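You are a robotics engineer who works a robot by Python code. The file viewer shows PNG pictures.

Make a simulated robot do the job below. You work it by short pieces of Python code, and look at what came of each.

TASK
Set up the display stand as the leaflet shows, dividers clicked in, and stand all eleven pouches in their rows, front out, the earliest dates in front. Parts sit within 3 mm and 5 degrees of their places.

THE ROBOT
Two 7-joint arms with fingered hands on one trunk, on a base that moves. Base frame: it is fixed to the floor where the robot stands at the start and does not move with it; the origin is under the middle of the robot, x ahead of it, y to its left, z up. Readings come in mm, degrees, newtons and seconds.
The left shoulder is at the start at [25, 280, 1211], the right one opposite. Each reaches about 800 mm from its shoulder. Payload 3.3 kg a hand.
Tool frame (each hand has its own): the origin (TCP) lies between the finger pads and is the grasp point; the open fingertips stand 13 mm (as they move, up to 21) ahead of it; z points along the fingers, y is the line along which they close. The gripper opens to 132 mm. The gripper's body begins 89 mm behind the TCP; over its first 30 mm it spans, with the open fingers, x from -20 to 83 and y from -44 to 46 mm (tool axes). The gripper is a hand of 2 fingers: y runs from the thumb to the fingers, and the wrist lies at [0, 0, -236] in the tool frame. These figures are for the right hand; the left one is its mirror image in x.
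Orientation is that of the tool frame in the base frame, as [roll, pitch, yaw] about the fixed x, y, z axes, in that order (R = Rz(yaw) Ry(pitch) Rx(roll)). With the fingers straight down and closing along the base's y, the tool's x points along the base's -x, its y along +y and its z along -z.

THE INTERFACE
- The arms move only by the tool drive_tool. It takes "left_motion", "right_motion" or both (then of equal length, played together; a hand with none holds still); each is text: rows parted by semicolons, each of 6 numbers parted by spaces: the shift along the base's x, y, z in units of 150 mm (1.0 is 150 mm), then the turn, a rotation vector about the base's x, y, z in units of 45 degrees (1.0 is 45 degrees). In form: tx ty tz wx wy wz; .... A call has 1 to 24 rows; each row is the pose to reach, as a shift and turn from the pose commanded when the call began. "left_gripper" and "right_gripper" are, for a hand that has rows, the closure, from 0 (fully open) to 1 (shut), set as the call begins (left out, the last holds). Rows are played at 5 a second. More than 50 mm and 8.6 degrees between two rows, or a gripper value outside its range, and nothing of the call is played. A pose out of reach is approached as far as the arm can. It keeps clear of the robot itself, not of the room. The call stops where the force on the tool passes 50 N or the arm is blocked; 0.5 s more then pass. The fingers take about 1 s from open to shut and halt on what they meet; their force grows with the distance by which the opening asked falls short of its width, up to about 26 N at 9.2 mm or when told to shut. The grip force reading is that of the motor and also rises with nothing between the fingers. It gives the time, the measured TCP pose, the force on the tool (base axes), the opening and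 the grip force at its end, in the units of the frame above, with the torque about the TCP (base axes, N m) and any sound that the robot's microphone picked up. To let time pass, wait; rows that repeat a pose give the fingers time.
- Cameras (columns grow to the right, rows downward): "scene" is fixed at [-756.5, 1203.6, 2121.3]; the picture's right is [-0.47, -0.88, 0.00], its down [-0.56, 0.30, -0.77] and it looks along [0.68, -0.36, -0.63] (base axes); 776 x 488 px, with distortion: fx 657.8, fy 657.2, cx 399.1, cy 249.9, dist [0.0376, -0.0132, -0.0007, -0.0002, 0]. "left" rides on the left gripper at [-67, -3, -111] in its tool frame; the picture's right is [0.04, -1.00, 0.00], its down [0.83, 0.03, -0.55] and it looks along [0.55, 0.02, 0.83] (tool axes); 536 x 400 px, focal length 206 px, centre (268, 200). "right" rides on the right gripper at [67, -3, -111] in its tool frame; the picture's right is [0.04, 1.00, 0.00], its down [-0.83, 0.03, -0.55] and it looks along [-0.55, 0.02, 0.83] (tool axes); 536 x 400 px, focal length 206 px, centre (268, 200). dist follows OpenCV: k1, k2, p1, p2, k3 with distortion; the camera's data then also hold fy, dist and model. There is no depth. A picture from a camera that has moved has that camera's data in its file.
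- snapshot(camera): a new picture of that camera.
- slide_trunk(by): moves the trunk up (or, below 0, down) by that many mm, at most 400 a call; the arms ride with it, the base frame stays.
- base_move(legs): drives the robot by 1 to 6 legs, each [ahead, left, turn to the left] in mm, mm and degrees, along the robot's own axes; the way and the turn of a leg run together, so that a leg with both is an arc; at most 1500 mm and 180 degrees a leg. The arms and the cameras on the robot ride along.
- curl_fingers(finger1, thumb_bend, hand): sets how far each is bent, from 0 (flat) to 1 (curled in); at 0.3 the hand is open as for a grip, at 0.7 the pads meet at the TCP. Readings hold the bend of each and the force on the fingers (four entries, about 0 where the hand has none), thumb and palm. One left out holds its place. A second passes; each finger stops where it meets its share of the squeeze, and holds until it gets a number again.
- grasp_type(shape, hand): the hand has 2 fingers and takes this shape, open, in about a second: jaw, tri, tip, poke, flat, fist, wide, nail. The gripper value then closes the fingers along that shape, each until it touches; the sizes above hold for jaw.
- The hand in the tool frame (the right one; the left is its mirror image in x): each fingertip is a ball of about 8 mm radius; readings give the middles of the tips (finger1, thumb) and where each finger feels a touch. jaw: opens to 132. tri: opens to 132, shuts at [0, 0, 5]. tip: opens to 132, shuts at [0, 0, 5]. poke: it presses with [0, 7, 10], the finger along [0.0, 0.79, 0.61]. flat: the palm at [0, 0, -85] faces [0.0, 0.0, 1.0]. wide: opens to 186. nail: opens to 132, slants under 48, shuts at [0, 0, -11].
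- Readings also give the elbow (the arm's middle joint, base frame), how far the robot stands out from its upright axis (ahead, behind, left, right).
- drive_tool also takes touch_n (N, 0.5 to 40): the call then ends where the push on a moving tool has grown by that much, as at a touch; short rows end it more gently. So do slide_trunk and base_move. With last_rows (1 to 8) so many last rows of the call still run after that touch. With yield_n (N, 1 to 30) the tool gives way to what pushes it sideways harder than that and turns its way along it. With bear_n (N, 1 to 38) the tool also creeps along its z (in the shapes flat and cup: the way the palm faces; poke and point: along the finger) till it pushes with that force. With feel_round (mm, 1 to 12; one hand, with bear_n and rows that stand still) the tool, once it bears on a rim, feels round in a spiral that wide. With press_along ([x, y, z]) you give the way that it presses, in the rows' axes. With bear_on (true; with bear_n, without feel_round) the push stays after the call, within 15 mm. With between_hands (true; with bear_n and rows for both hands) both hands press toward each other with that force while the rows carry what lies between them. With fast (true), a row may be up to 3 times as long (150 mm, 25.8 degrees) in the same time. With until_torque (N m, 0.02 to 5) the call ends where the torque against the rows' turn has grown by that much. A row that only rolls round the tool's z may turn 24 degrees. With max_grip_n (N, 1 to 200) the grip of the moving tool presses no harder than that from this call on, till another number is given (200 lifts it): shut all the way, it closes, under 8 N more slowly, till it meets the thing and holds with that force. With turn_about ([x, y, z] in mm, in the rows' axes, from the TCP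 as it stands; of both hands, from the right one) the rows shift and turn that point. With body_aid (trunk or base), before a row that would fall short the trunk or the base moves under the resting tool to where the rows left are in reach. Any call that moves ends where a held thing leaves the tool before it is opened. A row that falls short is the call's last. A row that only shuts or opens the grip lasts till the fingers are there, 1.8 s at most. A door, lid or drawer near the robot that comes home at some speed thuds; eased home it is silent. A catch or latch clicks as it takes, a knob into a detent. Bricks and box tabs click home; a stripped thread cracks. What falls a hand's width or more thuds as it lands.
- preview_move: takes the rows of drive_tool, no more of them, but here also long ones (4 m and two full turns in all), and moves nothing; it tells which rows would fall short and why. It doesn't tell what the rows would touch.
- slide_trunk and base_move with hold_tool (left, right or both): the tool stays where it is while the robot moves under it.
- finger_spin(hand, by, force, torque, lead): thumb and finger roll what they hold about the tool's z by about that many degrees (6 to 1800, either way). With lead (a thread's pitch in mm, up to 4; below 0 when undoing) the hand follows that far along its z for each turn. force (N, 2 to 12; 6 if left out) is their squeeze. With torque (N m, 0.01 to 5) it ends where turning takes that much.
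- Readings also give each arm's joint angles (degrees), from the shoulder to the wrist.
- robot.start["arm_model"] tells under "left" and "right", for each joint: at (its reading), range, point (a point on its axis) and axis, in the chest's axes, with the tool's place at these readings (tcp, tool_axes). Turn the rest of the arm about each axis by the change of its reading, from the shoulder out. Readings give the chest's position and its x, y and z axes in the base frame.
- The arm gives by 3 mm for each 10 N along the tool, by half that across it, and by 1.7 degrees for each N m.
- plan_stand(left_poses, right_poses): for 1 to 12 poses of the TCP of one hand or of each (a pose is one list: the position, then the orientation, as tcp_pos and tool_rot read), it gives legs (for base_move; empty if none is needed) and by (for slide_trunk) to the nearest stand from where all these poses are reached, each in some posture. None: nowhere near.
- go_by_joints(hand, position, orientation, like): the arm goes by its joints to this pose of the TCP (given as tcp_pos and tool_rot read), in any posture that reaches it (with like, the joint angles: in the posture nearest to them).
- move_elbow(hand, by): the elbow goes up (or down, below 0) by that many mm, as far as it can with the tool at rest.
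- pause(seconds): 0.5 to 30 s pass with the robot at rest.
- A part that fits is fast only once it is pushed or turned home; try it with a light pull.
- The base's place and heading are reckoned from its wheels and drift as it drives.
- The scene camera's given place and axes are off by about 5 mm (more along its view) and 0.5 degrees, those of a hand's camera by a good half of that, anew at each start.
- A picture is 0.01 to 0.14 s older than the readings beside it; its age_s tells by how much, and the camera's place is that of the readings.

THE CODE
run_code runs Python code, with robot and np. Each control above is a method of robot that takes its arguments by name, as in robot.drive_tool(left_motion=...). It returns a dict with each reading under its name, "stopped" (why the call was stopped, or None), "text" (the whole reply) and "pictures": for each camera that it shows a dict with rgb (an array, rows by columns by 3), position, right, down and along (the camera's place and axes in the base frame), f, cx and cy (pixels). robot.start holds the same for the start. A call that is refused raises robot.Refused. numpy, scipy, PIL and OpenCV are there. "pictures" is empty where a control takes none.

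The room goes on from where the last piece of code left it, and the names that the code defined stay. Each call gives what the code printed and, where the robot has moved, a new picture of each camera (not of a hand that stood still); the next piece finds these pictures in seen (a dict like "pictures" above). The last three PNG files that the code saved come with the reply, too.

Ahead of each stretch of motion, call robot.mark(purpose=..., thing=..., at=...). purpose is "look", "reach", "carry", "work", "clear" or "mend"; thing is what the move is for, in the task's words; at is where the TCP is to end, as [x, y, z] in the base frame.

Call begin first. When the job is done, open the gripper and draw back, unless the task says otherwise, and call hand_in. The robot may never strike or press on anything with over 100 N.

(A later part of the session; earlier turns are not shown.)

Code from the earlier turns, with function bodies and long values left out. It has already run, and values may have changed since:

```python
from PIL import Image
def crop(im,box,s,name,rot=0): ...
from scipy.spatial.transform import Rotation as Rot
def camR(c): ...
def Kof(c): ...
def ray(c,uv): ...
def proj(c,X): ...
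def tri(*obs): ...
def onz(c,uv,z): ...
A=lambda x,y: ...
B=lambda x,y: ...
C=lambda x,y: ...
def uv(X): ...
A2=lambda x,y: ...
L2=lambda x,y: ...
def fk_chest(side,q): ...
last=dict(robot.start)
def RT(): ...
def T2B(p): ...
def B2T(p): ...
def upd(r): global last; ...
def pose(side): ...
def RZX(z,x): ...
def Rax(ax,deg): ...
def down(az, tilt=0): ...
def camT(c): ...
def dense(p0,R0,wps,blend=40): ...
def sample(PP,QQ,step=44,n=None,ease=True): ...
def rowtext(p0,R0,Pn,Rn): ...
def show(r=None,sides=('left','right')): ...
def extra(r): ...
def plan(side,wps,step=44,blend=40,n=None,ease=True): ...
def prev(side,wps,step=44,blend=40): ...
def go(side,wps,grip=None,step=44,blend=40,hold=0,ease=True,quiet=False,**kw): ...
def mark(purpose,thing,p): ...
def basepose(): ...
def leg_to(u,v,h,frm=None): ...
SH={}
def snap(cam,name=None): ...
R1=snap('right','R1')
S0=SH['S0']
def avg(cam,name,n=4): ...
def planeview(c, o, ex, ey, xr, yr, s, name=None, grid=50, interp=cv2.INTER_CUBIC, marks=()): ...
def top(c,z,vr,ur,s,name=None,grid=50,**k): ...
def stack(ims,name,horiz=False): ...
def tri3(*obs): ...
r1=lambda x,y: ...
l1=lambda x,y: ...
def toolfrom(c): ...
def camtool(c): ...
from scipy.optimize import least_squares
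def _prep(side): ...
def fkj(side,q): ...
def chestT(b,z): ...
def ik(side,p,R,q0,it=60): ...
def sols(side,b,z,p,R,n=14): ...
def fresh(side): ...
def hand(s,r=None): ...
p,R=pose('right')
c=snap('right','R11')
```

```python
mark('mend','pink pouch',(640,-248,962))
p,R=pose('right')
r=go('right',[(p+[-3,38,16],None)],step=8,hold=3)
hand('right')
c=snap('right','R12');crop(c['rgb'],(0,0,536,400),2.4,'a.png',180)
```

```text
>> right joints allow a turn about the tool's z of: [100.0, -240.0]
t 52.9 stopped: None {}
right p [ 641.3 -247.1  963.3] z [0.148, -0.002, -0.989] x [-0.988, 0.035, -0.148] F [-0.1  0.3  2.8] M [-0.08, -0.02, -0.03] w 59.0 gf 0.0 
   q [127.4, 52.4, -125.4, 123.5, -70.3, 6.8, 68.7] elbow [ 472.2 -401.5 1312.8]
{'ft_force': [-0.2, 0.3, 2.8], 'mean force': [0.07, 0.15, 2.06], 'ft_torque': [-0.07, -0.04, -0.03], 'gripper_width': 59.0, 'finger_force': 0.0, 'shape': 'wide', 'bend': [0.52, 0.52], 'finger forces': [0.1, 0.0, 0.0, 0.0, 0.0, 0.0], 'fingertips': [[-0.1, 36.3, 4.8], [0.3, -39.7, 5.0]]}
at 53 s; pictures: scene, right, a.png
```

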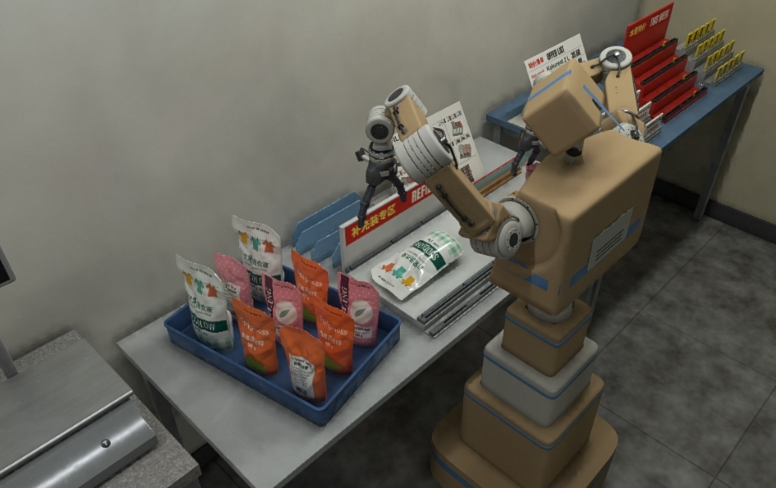

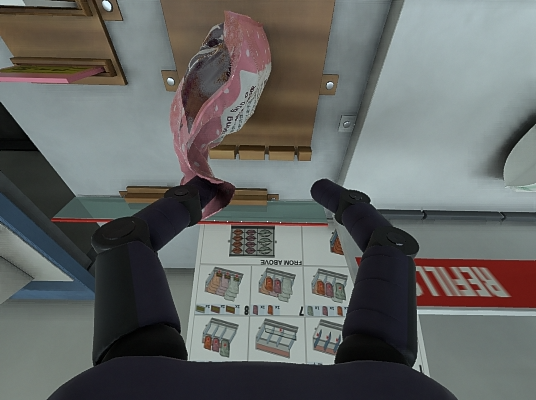

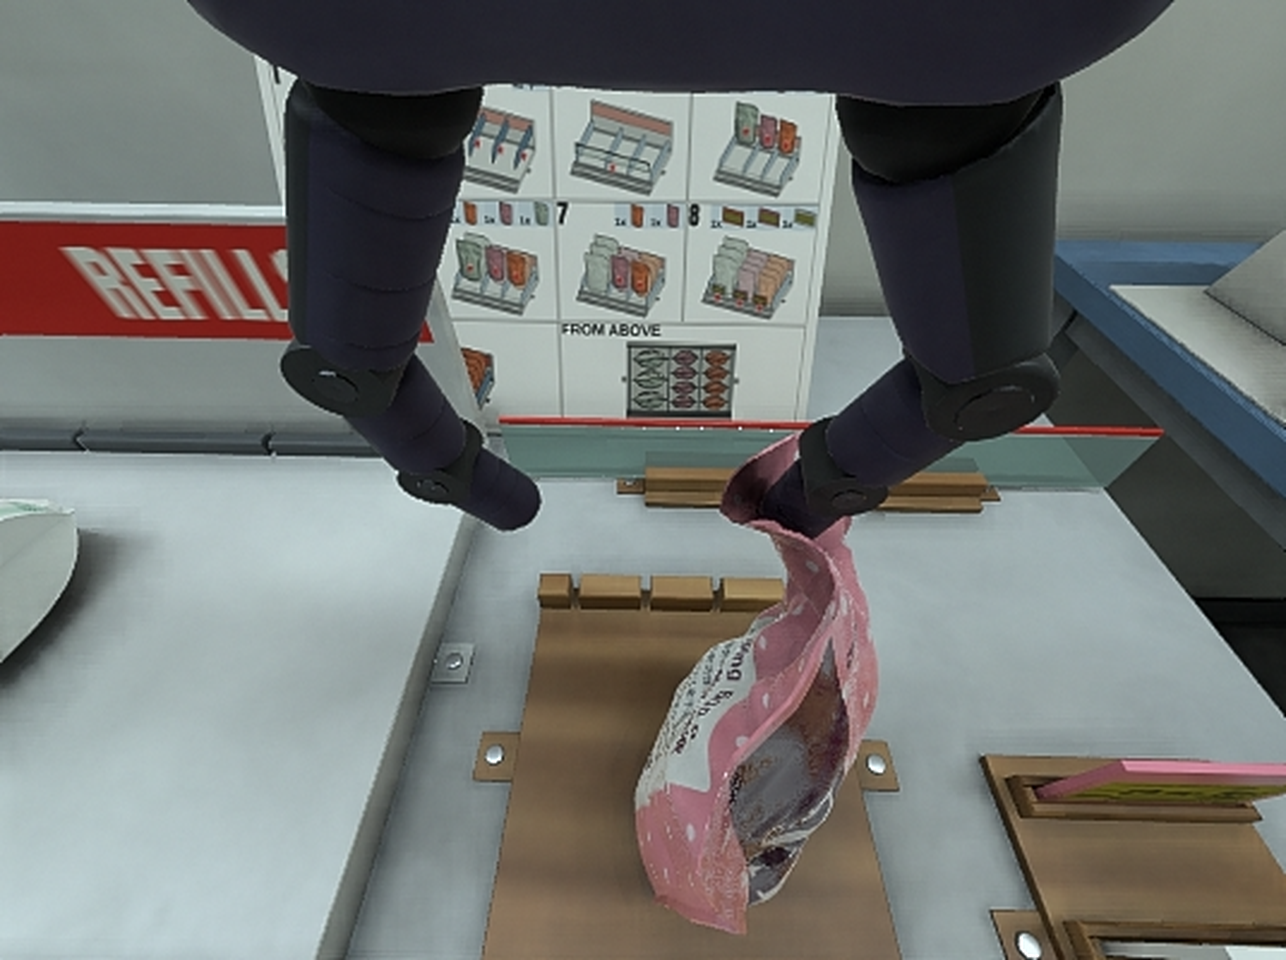

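```python
mark('clear','pink pouch',(641,-252,990))
p,R=pose('right')
r=go('right',[(p+[0,-5,26],None)],step=7,hold=3)
hand('right')
c=snap('right','R13');crop(c['rgb'],(0,0,536,400),2.4,'a.png',180)
```

```text
>> right joints allow a turn about the tool's z of: [100.0, -240.0]
t 55.2 stopped: None {}
right p [ 641.3 -254.1  989.2] z [0.146, 0.004, -0.989] x [-0.989, 0.035, -0.146] F [ 0.  -0.6  0.1] M [-0.01, 0.01, 0.03] w 58.6 gf 0.1 
   q [131.2, 53.3, -123.8, 122.8, -73.6, 11.3, 67.2] elbow [ 459.5 -403.1 1325.5]
{'ft_force': [0.2, -0.6, 0.1], 'mean force': [0.11, 0.02, 0.09], 'ft_torque': [-0.01, 0.01, 0.03], 'gripper_width': 58.6, 'finger_force': 0.1, 'shape': 'wide', 'bend': [0.52, 0.52], 'finger forces': [0.1, 0.0, 0.1, 0.0, 0.0, 0.0], 'fingertips': [[-0.1, 36.3, 4.8], [0.2, -38.4, 4.7]]}
at 55 s; pictures: scene, right, a.png
```

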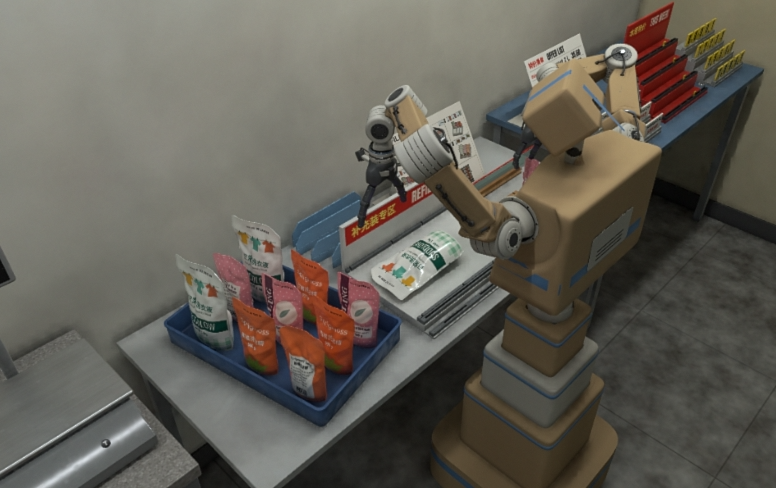

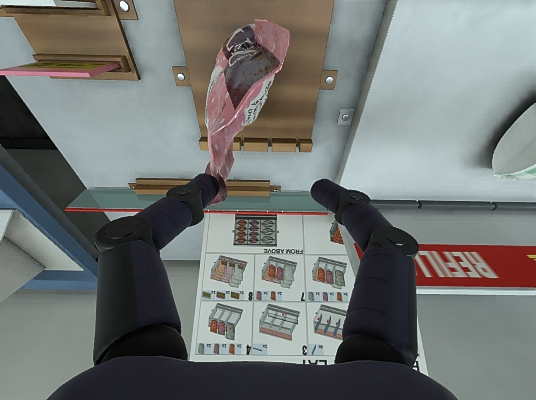

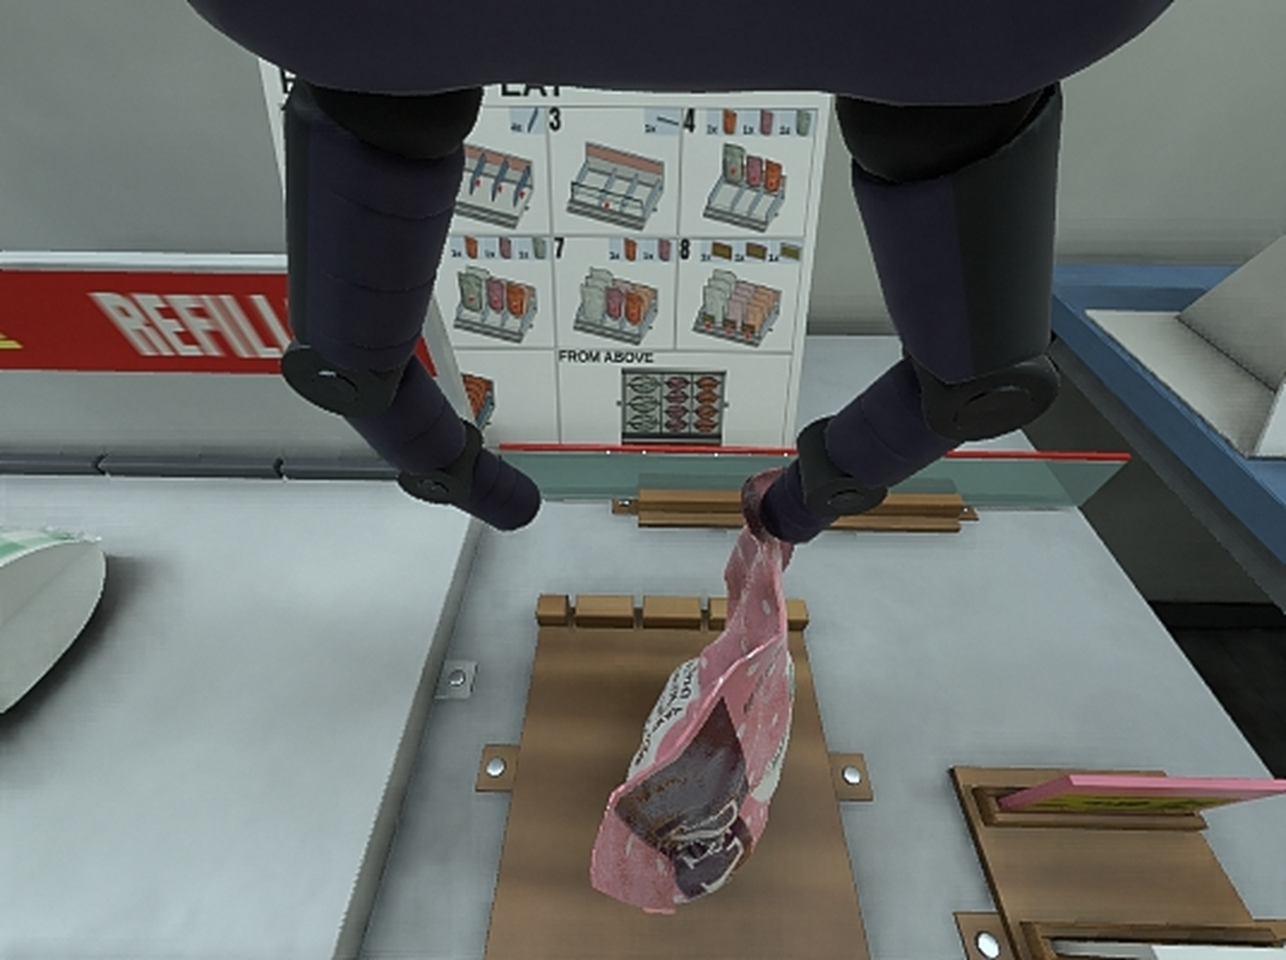

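```python
def go2(L,Rr,gl=None,gr=None,step=44,blend=40,hold=0,**kw):
    n=max(len(plan('left',L,step,blend)[2]),len(plan('right',Rr,step,blend)[2]));assert n+hold<=24,n
    a={}
    for s,w,g in(('left',L,gl),('right',Rr,gr)):
        p0,R0,Pn,Rn=plan(s,w,step,blend,n);a[s+'_motion']=rowtext(p0,R0,list(Pn)+[Pn[-1]]*hold,list(Rn)+[Rn[-1]]*hold)
        if g is not None:a[s+'_gripper']=float(g)
    r=upd(robot.drive_tool(**a,**kw));extra(r);show(r);return r
Rw=Rax([0,0,1],-3)@RZX([0,-np.sin(np.radians(33)),-np.cos(np.radians(33))],[-1,0,0])
Rw0=Rax([0,0,1],-3)@RZX([0,-np.sin(np.radians(20)),-np.cos(np.radians(20))],[-1,0,0])
prev('left',[((698,365,960),Rw0),((698,350,830),Rw)])
for z in (1211,):
    for p,R in [((698,320,820),Rw),((698,260,1060),down(177)),((790,440,1020),down(183))]:
        for s in sols('left',basepose(),z,p,R)[:6]: print(p,round(s[0]),s[1].round(0),s[2].round(0))
```

```text
10 rows: left hand would fall short: row 9, 10 (row 9: joint 1, 2 at its end (1 is at the shoulder); short by 16.0 mm and 1.0 degrees; another posture of the arm reaches the last pose; with body_aid the robot looks for a place from which the rows are in reach)
left fingertips at the last pose, as now bent (base frame): [[539.0, 605.0, 786.0], [572.0, 484.0, 868.0]]
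(698, 320, 820) 7 [  98.   39. -140.   87.  -18.   29. -126.] [ 552.  542. 1218.]
(698, 320, 820) 5 [ 93.  -5. 135.  74.  79.   4. -72.] [ 605.  367. 1203.]
(698, 320, 820) 4 [  99.   38. -143.   87.  -15.   29. -124.] [ 555.  538. 1222.]
(698, 320, 820) 2 [ 97.  -1. 145.  77.  70.  11. -76.] [ 605.  384. 1220.]
(698, 260, 1060) 3 [ 125.   14. -109.   88.  -81.   33. -113.] [ 558.  418. 1365.]
(790, 440, 1020) 4 [ 117.   19. -133.   51.  -80.   40. -150.] [ 575.  447. 1319.]
(790, 440, 1020) 4 [116.  -4. 126.  51.  80.  40. -39.] [ 586.  375. 1318.]
at 55 s; pictures: scene
```

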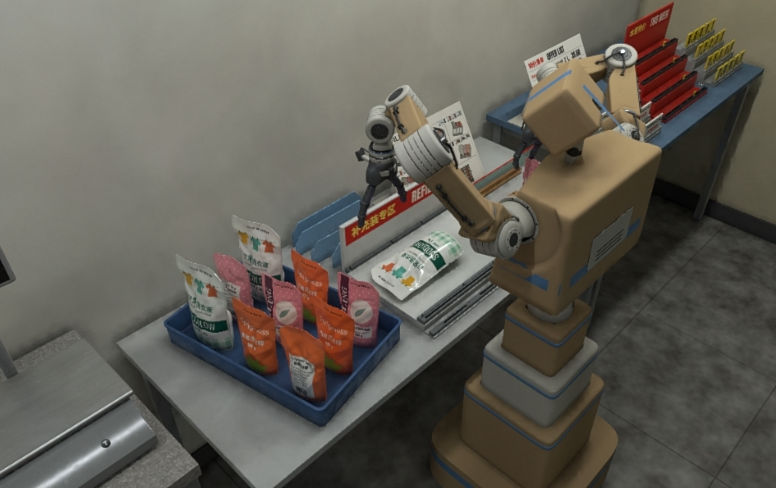

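```python
def chest_now():
    return B2T(last['chest position']),RT().T@np.array(last['chest axes']).T
def body(side,q):
    c,Rc=chest_now();p,R,pts,ax=fkj(side,q);return Rc@p+c,Rc@R,pts@Rc.T+c
Rw=Rax([0,0,1],-3)@RZX([0,-np.sin(np.radians(33)),-np.cos(np.radians(33))],[1,0,0])
Rw0=Rax([0,0,1],-3)@RZX([0,-np.sin(np.radians(15)),-np.cos(np.radians(15))],[1,0,0])
pt=np.array([695,370,1080.])
ss=[s for s in sols('left',basepose(),1211,pt,Rw0,30)]
for s in ss: print(round(s[0]),s[1].round(0),s[2].round(0))
q0=np.array(last['left_joint angles']);q1=[s[1] for s in ss if s[1][2]<0 and s[1][1]<90][0]
for t in np.linspace(0,1,9):
    p,R,pts=body('left',q0+(q1-q0)*t);print(p,pts[3],pts[5],R[:,2].round(1))
```

```text
14 [ 135.   39. -125.   94.  -70.   43.   52.] [ 498.  537. 1369.]
10 [ 142.   36. -137.   96.  -58.   47.   57.] [ 488.  527. 1389.]
7 [-47. 140.  59.  93. -74.  41.  51.] [ 502.  539. 1361.]
7 [ 131.   41. -117.   92.  -77.   40.   49.] [ 506.  541. 1354.]
4 [-41. 143.  49.  95. -64.  45.  55.] [ 493.  532. 1380.]
4 [ 129.   41. -113.   92.  -80.   38.   48.] [ 509.  543. 1348.]
4 [137. -13. 131.  91.  80.  38. 117.] [ 527.  326. 1406.]
3 [ 128.   41. -112.   91.  -81.   38.   48.] [ 510.  543. 1347.]
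3 [-52. 139.  68.  91. -81.  38.  48.] [ 510.  543. 1345.]
2 [ 128.   41. -111.   91.  -82.   37.   48.] [ 511.  543. 1344.]
2 [ 127.   41. -111.   91.  -82.   37.   48.] [ 511.  544. 1343.]
2 [ 127.   41. -110.   91.  -82.   37.   48.] [ 511.  544. 1343.]
1 [ 127.   41. -110.   91.  -83.   37.   48.] [ 512.  544. 1343.]
1 [145.  -7. 146.  96.  60.  46. 109.] [ 505.  353. 1432.]
1 [-36. 146.  38.  97. -52.  48.  60.] [ 483.  520. 1399.]
1 [-36. 146.  38.  97. -52.  48.  60.] [ 483.  520. 1399.]
1 [ 127.   41. -110.   91.  -83.   37.   47.] [ 512.  544. 1342.]
1 [-53. 139.  70.  91. -83.  37.  47.] [ 512.  544. 1342.]
[ 604.9  434.  1171.1] [ 401.6  518.5 1448.5] [ 604.6  433.8 1407.3] [ 0.  0. -1.]
[ 590.1  517.  1183.2] [ 327.7  579.7 1418.9] [ 551.6  557.5 1412.8] [ 0.2 -0.2 -1. ]
[ 576.5  556.2 1154.1] [ 284.4  627.1 1356.4] [ 509.9  645.2 1362.7] [ 0.3 -0.4 -0.9]
[ 585.9  543.9 1108.5] [ 284.5  656.2 1283.8] [ 510.7  680.9 1285.7] [ 0.3 -0.6 -0.7]
[ 612.9  489.6 1073.8] [ 325.3  665.1 1227.9] [ 554.1  663.6 1222.4] [ 0.2 -0.7 -0.6]
[ 638.3  417.2 1059.1] [ 389.7  654.3 1208.4] [ 614.7  606.9 1197.9] [ 0.1 -0.8 -0.6]
[ 652.7  357.6 1055.6] [ 453.2  626.6 1232.3] [ 664.2  533.9 1212.4] [-0.  -0.7 -0.7]
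[ 665.7  337.6 1057.6] [ 492.5  586.  1291.7] [ 689.8  469.5 1252.2] [-0.1 -0.6 -0.8]
[ 689.6  370.3 1080.4] [ 493.1  537.  1369. ] [ 692.7  431.3 1308.7] [-0.  -0.3 -1. ]
at 55 s; pictures: none, as the robot has not moved
```

```python
def rpy(R): return [float(x) for x in Rot.from_matrix(RT()@R).as_euler('xyz',degrees=True)]
def joints_to(side,p,R,like=None):
    a=dict(hand=side,position=[float(x) for x in T2B(p)],orientation=rpy(R))
    if like is not None:a['like']=[float(x) for x in like]
    r=upd(robot.go_by_joints(**a));extra(r);show(r,(side,));return r
p,R=pose('right')
mark('clear','pink pouch',p+[0,0,110])
r=go('right',[(p+[0,-3,35],None),(p+[0,-3,110],down(180,5))],step=25)
c=snap('right','R14');crop(c['rgb'],(0,0,536,400),2.2,'a.png',180)
mark('reach','white pouch lying on the stand',pt)
r=joints_to('left',pt,Rw0,q1)
L4=avg('left','L4',2);crop(L4['rgb'],(0,0,536,400),2.4,'b.png',180)
```

```text
>> right joints allow a turn about the tool's z of: [110.0, -230.0]
t 56.8 stopped: None {}
right p [ 640.6 -256.5 1098. ] z [0.085, -0.005, -0.996] x [-0.996, 0.002, -0.085] F [0.3 0.1 0.1] M [0.0, 0.0, 0.03] w 59.3 gf 0.0 
   q [150.1, 43.8, -129.9, 111.2, -78.9, 34.1, 56.8] elbow [ 435.3 -372.  1393.1]
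t 62.0 stopped: None {}
left p [ 694.5  370.2 1079.7] z [-0.015, -0.26, -0.965] x [0.998, -0.056, -0.0] F [ 0.9  0.4 -0.3] M [0.01, -0.03, 0.02] w 131.6 gf 0.1 
   q [133.7, 38.9, -121.5, 92.5, -73.1, 41.9, 50.9] elbow [ 497.5  537.3 1361.7]
at 62 s; pictures: scene, right, left, a.png, b.png
```

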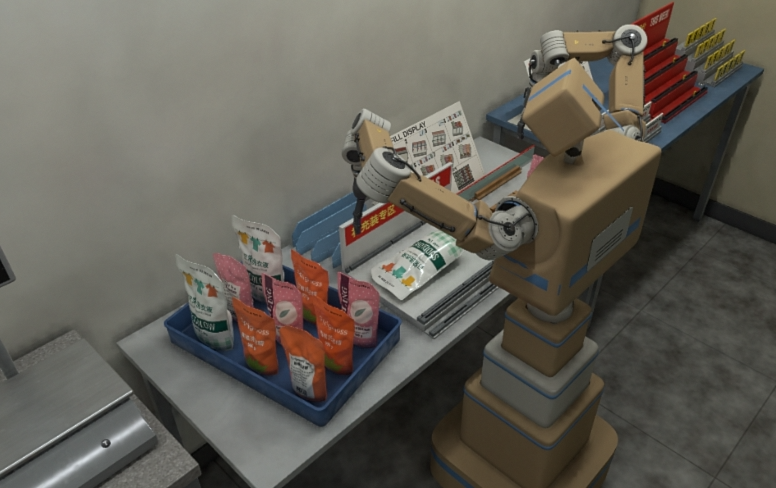

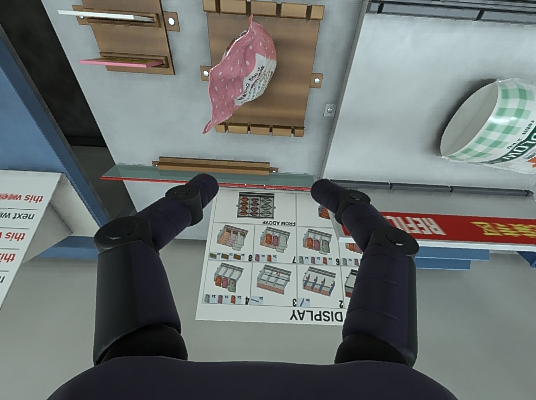

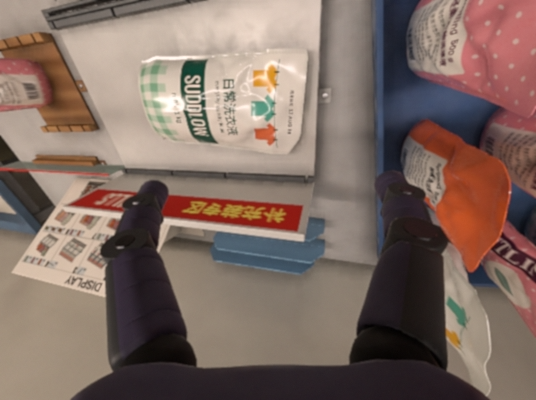

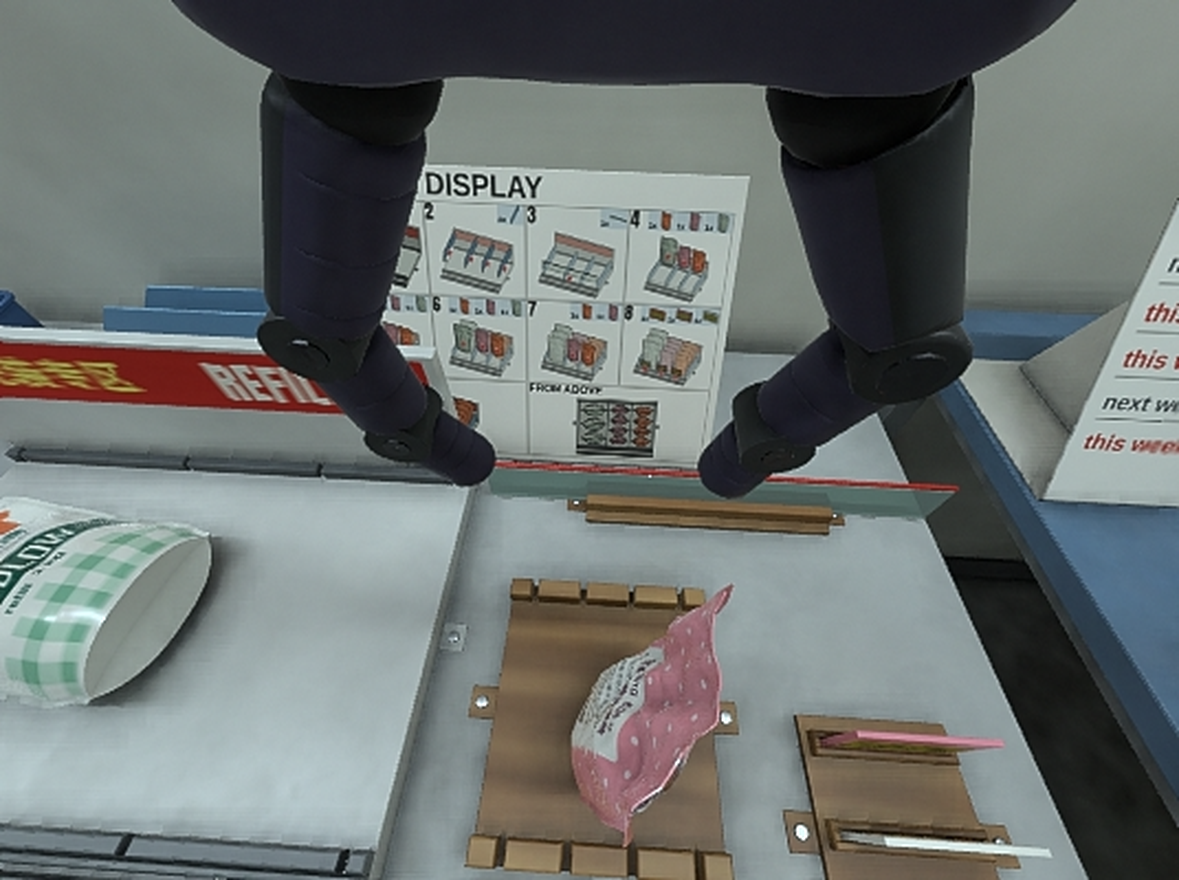

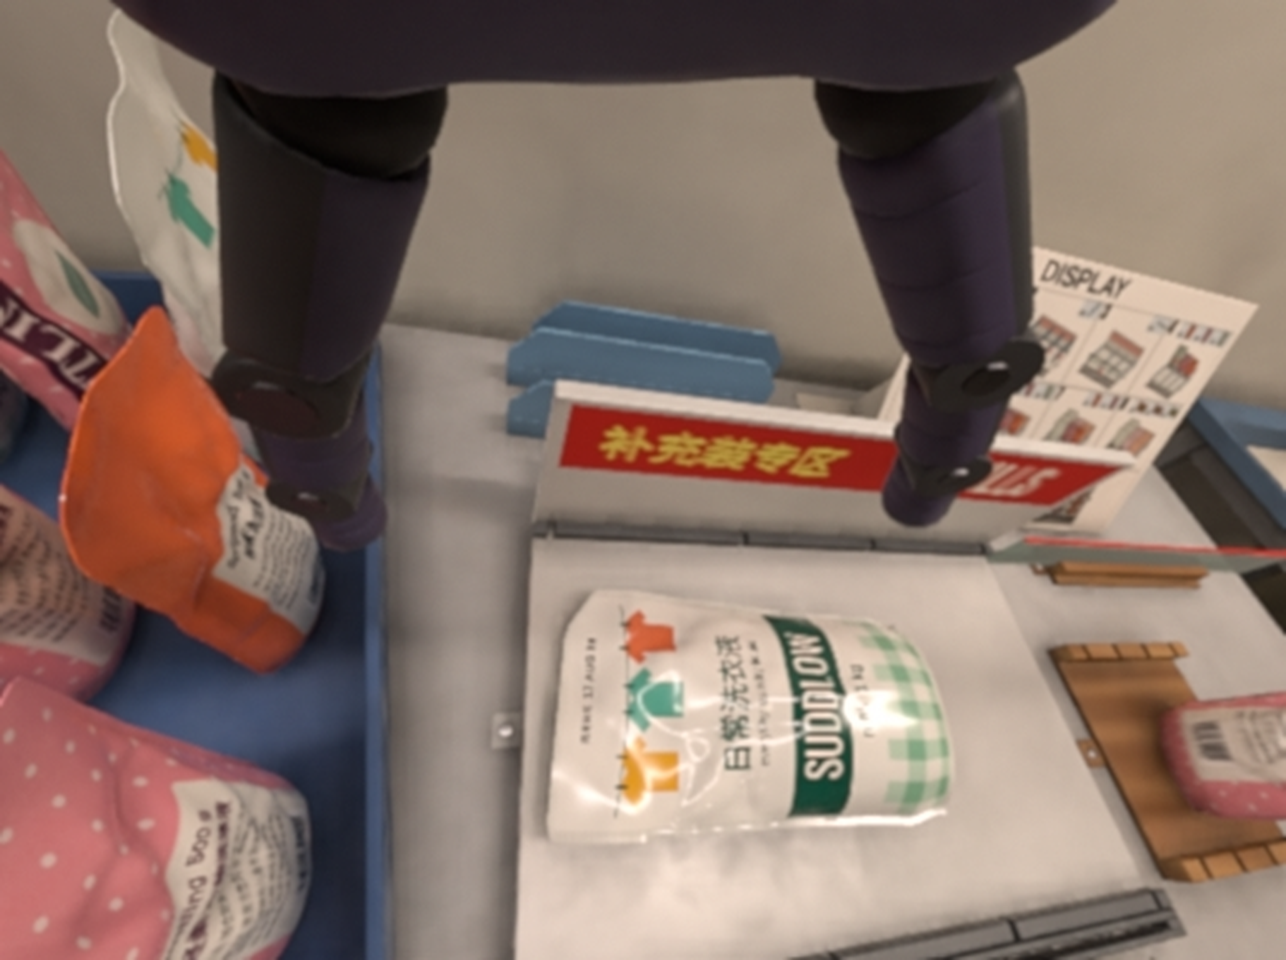

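```python
print(L4['position'])
stack([top(L4,766,(560,340),(1120,600),2.2,grid=20),top(L4,805,(420,200),(850,580),3.6,grid=20)],'a.png',True)
stack([Image.fromarray(L4['rgb']).crop((195,200,345,290)).resize((1200,720),Image.LANCZOS).rotate(180),Image.fromarray(R1['rgb']).crop((225,230,375,290)).resize((1200,480),Image.LANCZOS).rotate(180)],'b.png')
```

```text
[ 631.   403.2 1186.9]
at 62 s; pictures: a.png, b.png
```

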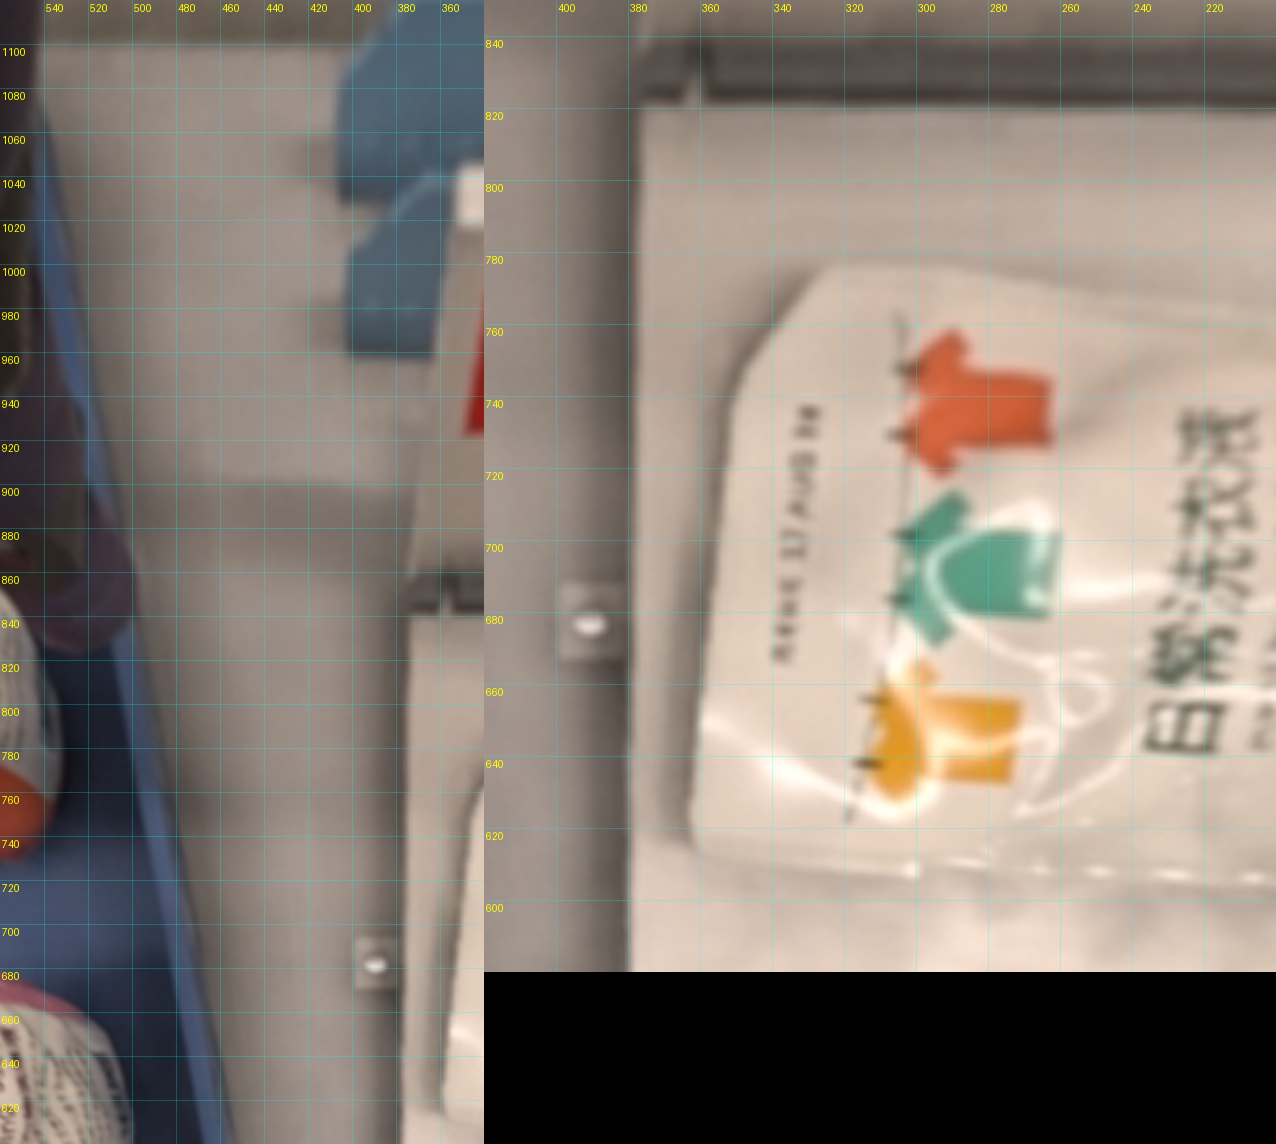

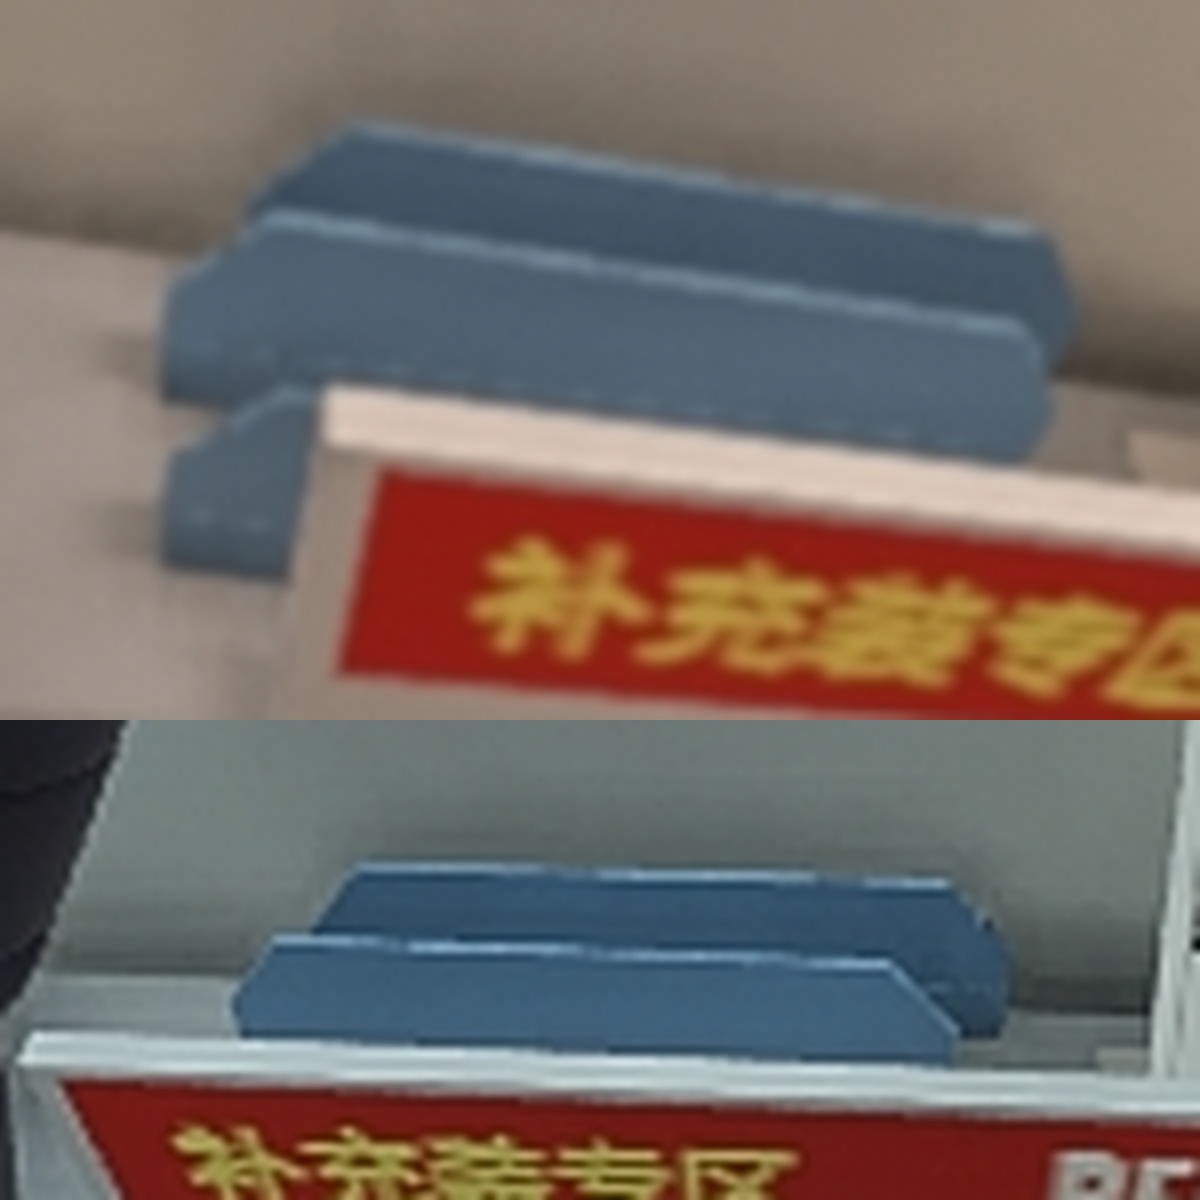

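```python
def adj(c,x):
    d=dict(c);Q=Rot.from_rotvec(np.radians(x[:3])).as_matrix()
    for k in('right','down','along'): d[k]=Q@c[k]
    d['position']=c['position']+x[3:6];return d
def pnp(c,pairs,sr=0.5,st=6,sp=0.7):
    f=lambda x:np.r_[((proj(adj(c,x),[p[0] for p in pairs])-np.array([p[1] for p in pairs]))/sp).ravel(),x[:3]/sr,x[3:]/st]
    s=least_squares(f,np.zeros(6),loss='soft_l1');return s.x,s.fun[:-6].reshape(-1,2)*sp
A=lambda x,y:(330+x/4,80+y/4);B=lambda x,y:(140+x/4,180+y/4)
pairs=[((530,363,801),A(370,943)),((832,362,801),A(78,752)),((531,182.8,801),A(535,818)),((528.6,37.7,801),A(655,727)),((832,35,801),A(369,570)),((832,180,801),A(247,648)),((615.2,363.1,807.2),A(287,880)),((688.5,291.7,823.4),A(276,770)),((480.4,224.3,776.2),A(545,902)),((477.9,61,777),A(681,794))]
xS,res=pnp(S0,pairs);print(xS,res.T)
SC=adj(S0,xS)
def scene(name=None,n=1):
    c=avg('scene','tmp',n) if n>1 else snap('scene');d=dict(SC);d['rgb']=c['rgb']
    if name:SH[name]=d
    return d
l4=lambda x,y:(345-x/8,290-y/8);rr=lambda x,y:(375-x/8,290-(y-720)/8);sc=lambda x,y:(270+x/9,170+y/9)
for n,a,b,c in [('d1 TL',(350,122),(360,866),(250,475)),('d1 TR',(1045,232),(950,883),(757,195)),('d2 TL',(275,213),(275,938),(295,560)),('d2 TR',(1020,322),(890,965),(803,270)),('d2 shoulder L',(168,290),(232,1003),(235,683)),('d2 shoulder R',(1052,400),(958,1030),(868,325)),('d1 shoulder R',(1078,315),(1010,960),(820,250)),
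  ('d3 TL',(290,390),None,(430,643)),('d3 sh L',(172,455),None,(372,768)),('d3 BL',(162,565),None,(378,850)),('d2 BL',(162,400),None,(240,770))]:
    o=[(L4,l4(*a)),(SC,sc(*c))]+([(R1,rr(*b))] if b else [])
    print(n,*tri(*o))
print('d4 BL',onz(SC,sc(572,885),766),'d4 sh',onz(SC,sc(557,783),800),onz(SC,sc(625,655),835))
```

```text
[-0.2 -0.5 -0.3 -0.4 -3.   0.5] [[ 0.4  1.  -0.9 -0.7 -0.8 -0.3 -0.6  0.7  0.5  0.7]
 [-0.3  0.   0.   0.5 -0.3 -0.4 -0.2  0.1  0.   0.5]]
d1 TL [1085.9  355.4  842.5] [2.1 0.6 1.9]
d1 TR [1086.1  103.4  842. ] [2.5 0.9 1.8]
d2 TL [1033.2  378.8  845.7] [2.3 1.4 1. ]
d2 TR [1034.4  127.4  842.7] [3.  0.8 3. ]
d2 shoulder L [1036.3  409.   806.5] [2.8 2.1 1.1]
d2 shoulder R [1033.5   97.7  807.1] [5.3 4.1 1.2]
d1 shoulder R [1081.7   74.8  806.9] [5.8 3.3 3. ]
d3 TL [970.8 371.5 837.2] [1.1 1.1]
d3 sh L [972.8 402.4 799.5] [3.1 3.1]
d3 BL [968.  403.9 760.4] [2. 2.]
d2 BL [1041.3  407.2  757.6] [2. 2.]
d4 BL [900.9 373.  766. ] d4 sh [914.5 364.8 800. ] [916.5 327.9 835. ]
at 62 s; pictures: none, as the robot has not moved
```

```python
S4=scene('S4',3)
crop(S4['rgb'],(100,320,300,488),6,'a.png');crop(S4['rgb'],(470,100,776,260),4.4,'b.png')
R14=SH['R14'];crop(R14['rgb'],(0,140,230,330),5,'c.png',180)
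```

```text
at 62 s; pictures: a.png, b.png, c.png
```

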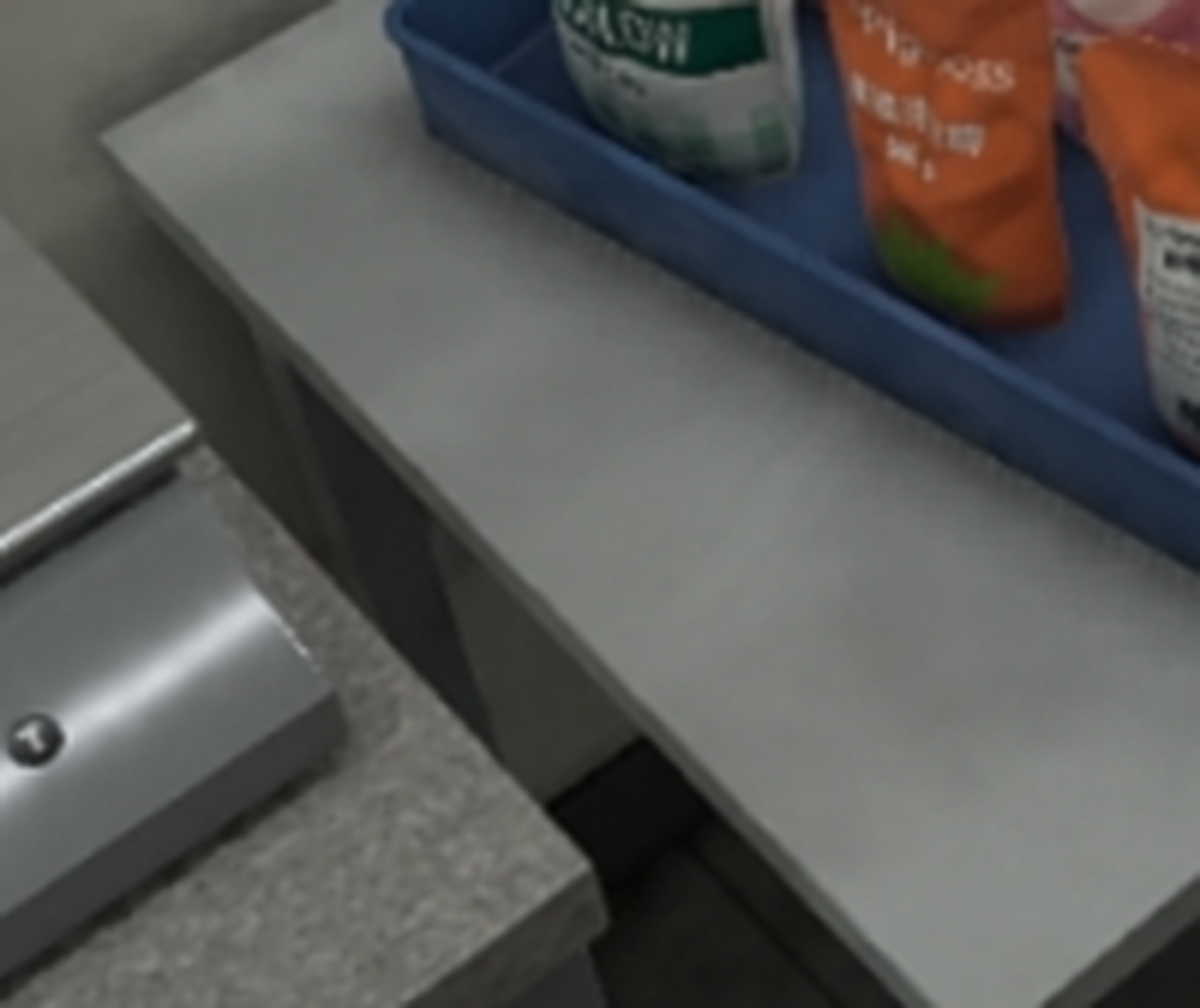

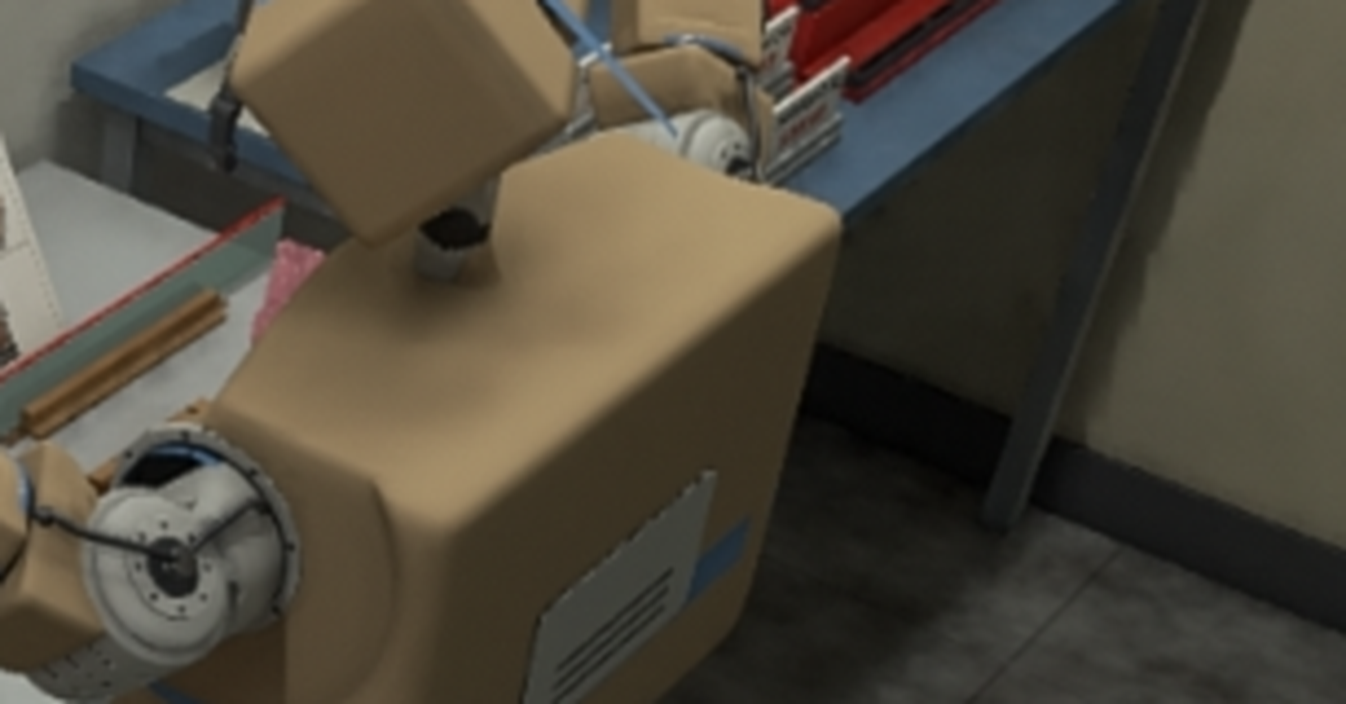

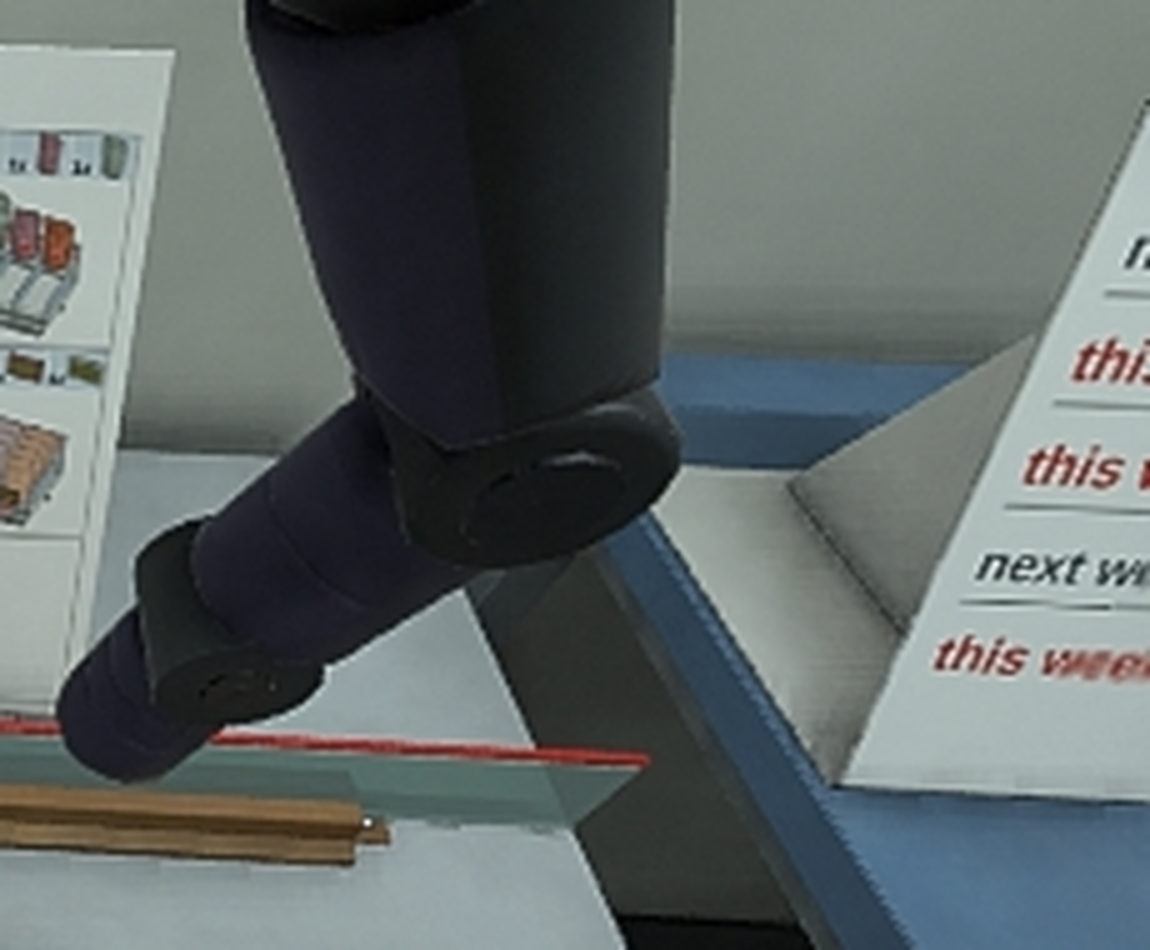

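```python
a=lambda x,y:(100+x/6,320+y/6)
print('floor line',onz(SC,a(620,885),0),onz(SC,a(700,822),0))
for h in (80,100): print('skirting top',h,onz(SC,a(550,808),h),onz(SC,a(640,740),h))
print('table far L',onz(SC,a(103,138),765),'near edge',onz(SC,a(1050,1000),765),onz(SC,a(920,1000),765))
print('R14 skirting top',[onz(R14,(230-x/5,330-y/5),h) for x,y in[(700,918)] for h in (80,100)],'table far edge',onz(R14,(230-200/5,330-453/5),765))
```

```text
floor line [1119.   876.8    0. ] [1120.7  818.9    0. ]
skirting top 80 [1138.1  895.    80. ] [1139.4  832.2   80. ]
skirting top 100 [1123.5  899.7  100. ] [1124.9  837.5  100. ]
table far L [1100.5  999.5  765. ] near edge [430.  973.3 765. ] [ 465.7 1006.8  765. ]
R14 skirting top [array([ 1106.6, -1280.4,    80. ]), array([ 1097. , -1262.3,   100. ])] table far edge [1084.5 -491.7  765. ]
at 62 s; pictures: none, as the robot has not moved
```

```python
Rw=Rax([0,0,1],-4)@RZX([0,-np.sin(np.radians(33)),-np.cos(np.radians(33))],[1,0,0])
mark('reach','white pouch lying on the stand',(693,319,821))
r=go('left',[((695,356,900),Rw),((695,349,836),Rw)],grip=0.66,step=40)
hand('left')
L5=avg('left','L5',2);crop(L5['rgb'],(0,0,536,400),2.4,'a.png',180)
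print(toolfrom(L5)[0])
```

```text
>> left joints allow a turn about the tool's z of: [220.0, -140.0]
t 64.2 stopped: None {}
left p [693.9 348.1 836.1] z [-0.037, -0.54, -0.841] x [0.998, -0.066, -0.002] F [-0.7 -0.3  0.5] M [0.02, -0.04, -0.01] w 45.9 gf 0.2 
   q [92.6, 47.2, -121.4, 85.8, -38.4, 28.9, 41.8] elbow [ 527.4  571.2 1199.5]
{'ft_force': [-0.6, -0.5, 0.5], 'ft_torque': [0.03, -0.03, -0.01], 'gripper_width': 45.9, 'finger_force': 0.2, 'shape': 'jaw', 'bend': [0.57, 0.56], 'finger forces': [0.0, 0.0, 0.0, 0.0, 0.0, 0.1], 'fingertips': [[-0.4, 30.2, 4.9], [-0.1, -30.9, 4.1]]}
[696.8 345.6 836.4]
at 64 s; pictures: scene, left, a.png
```

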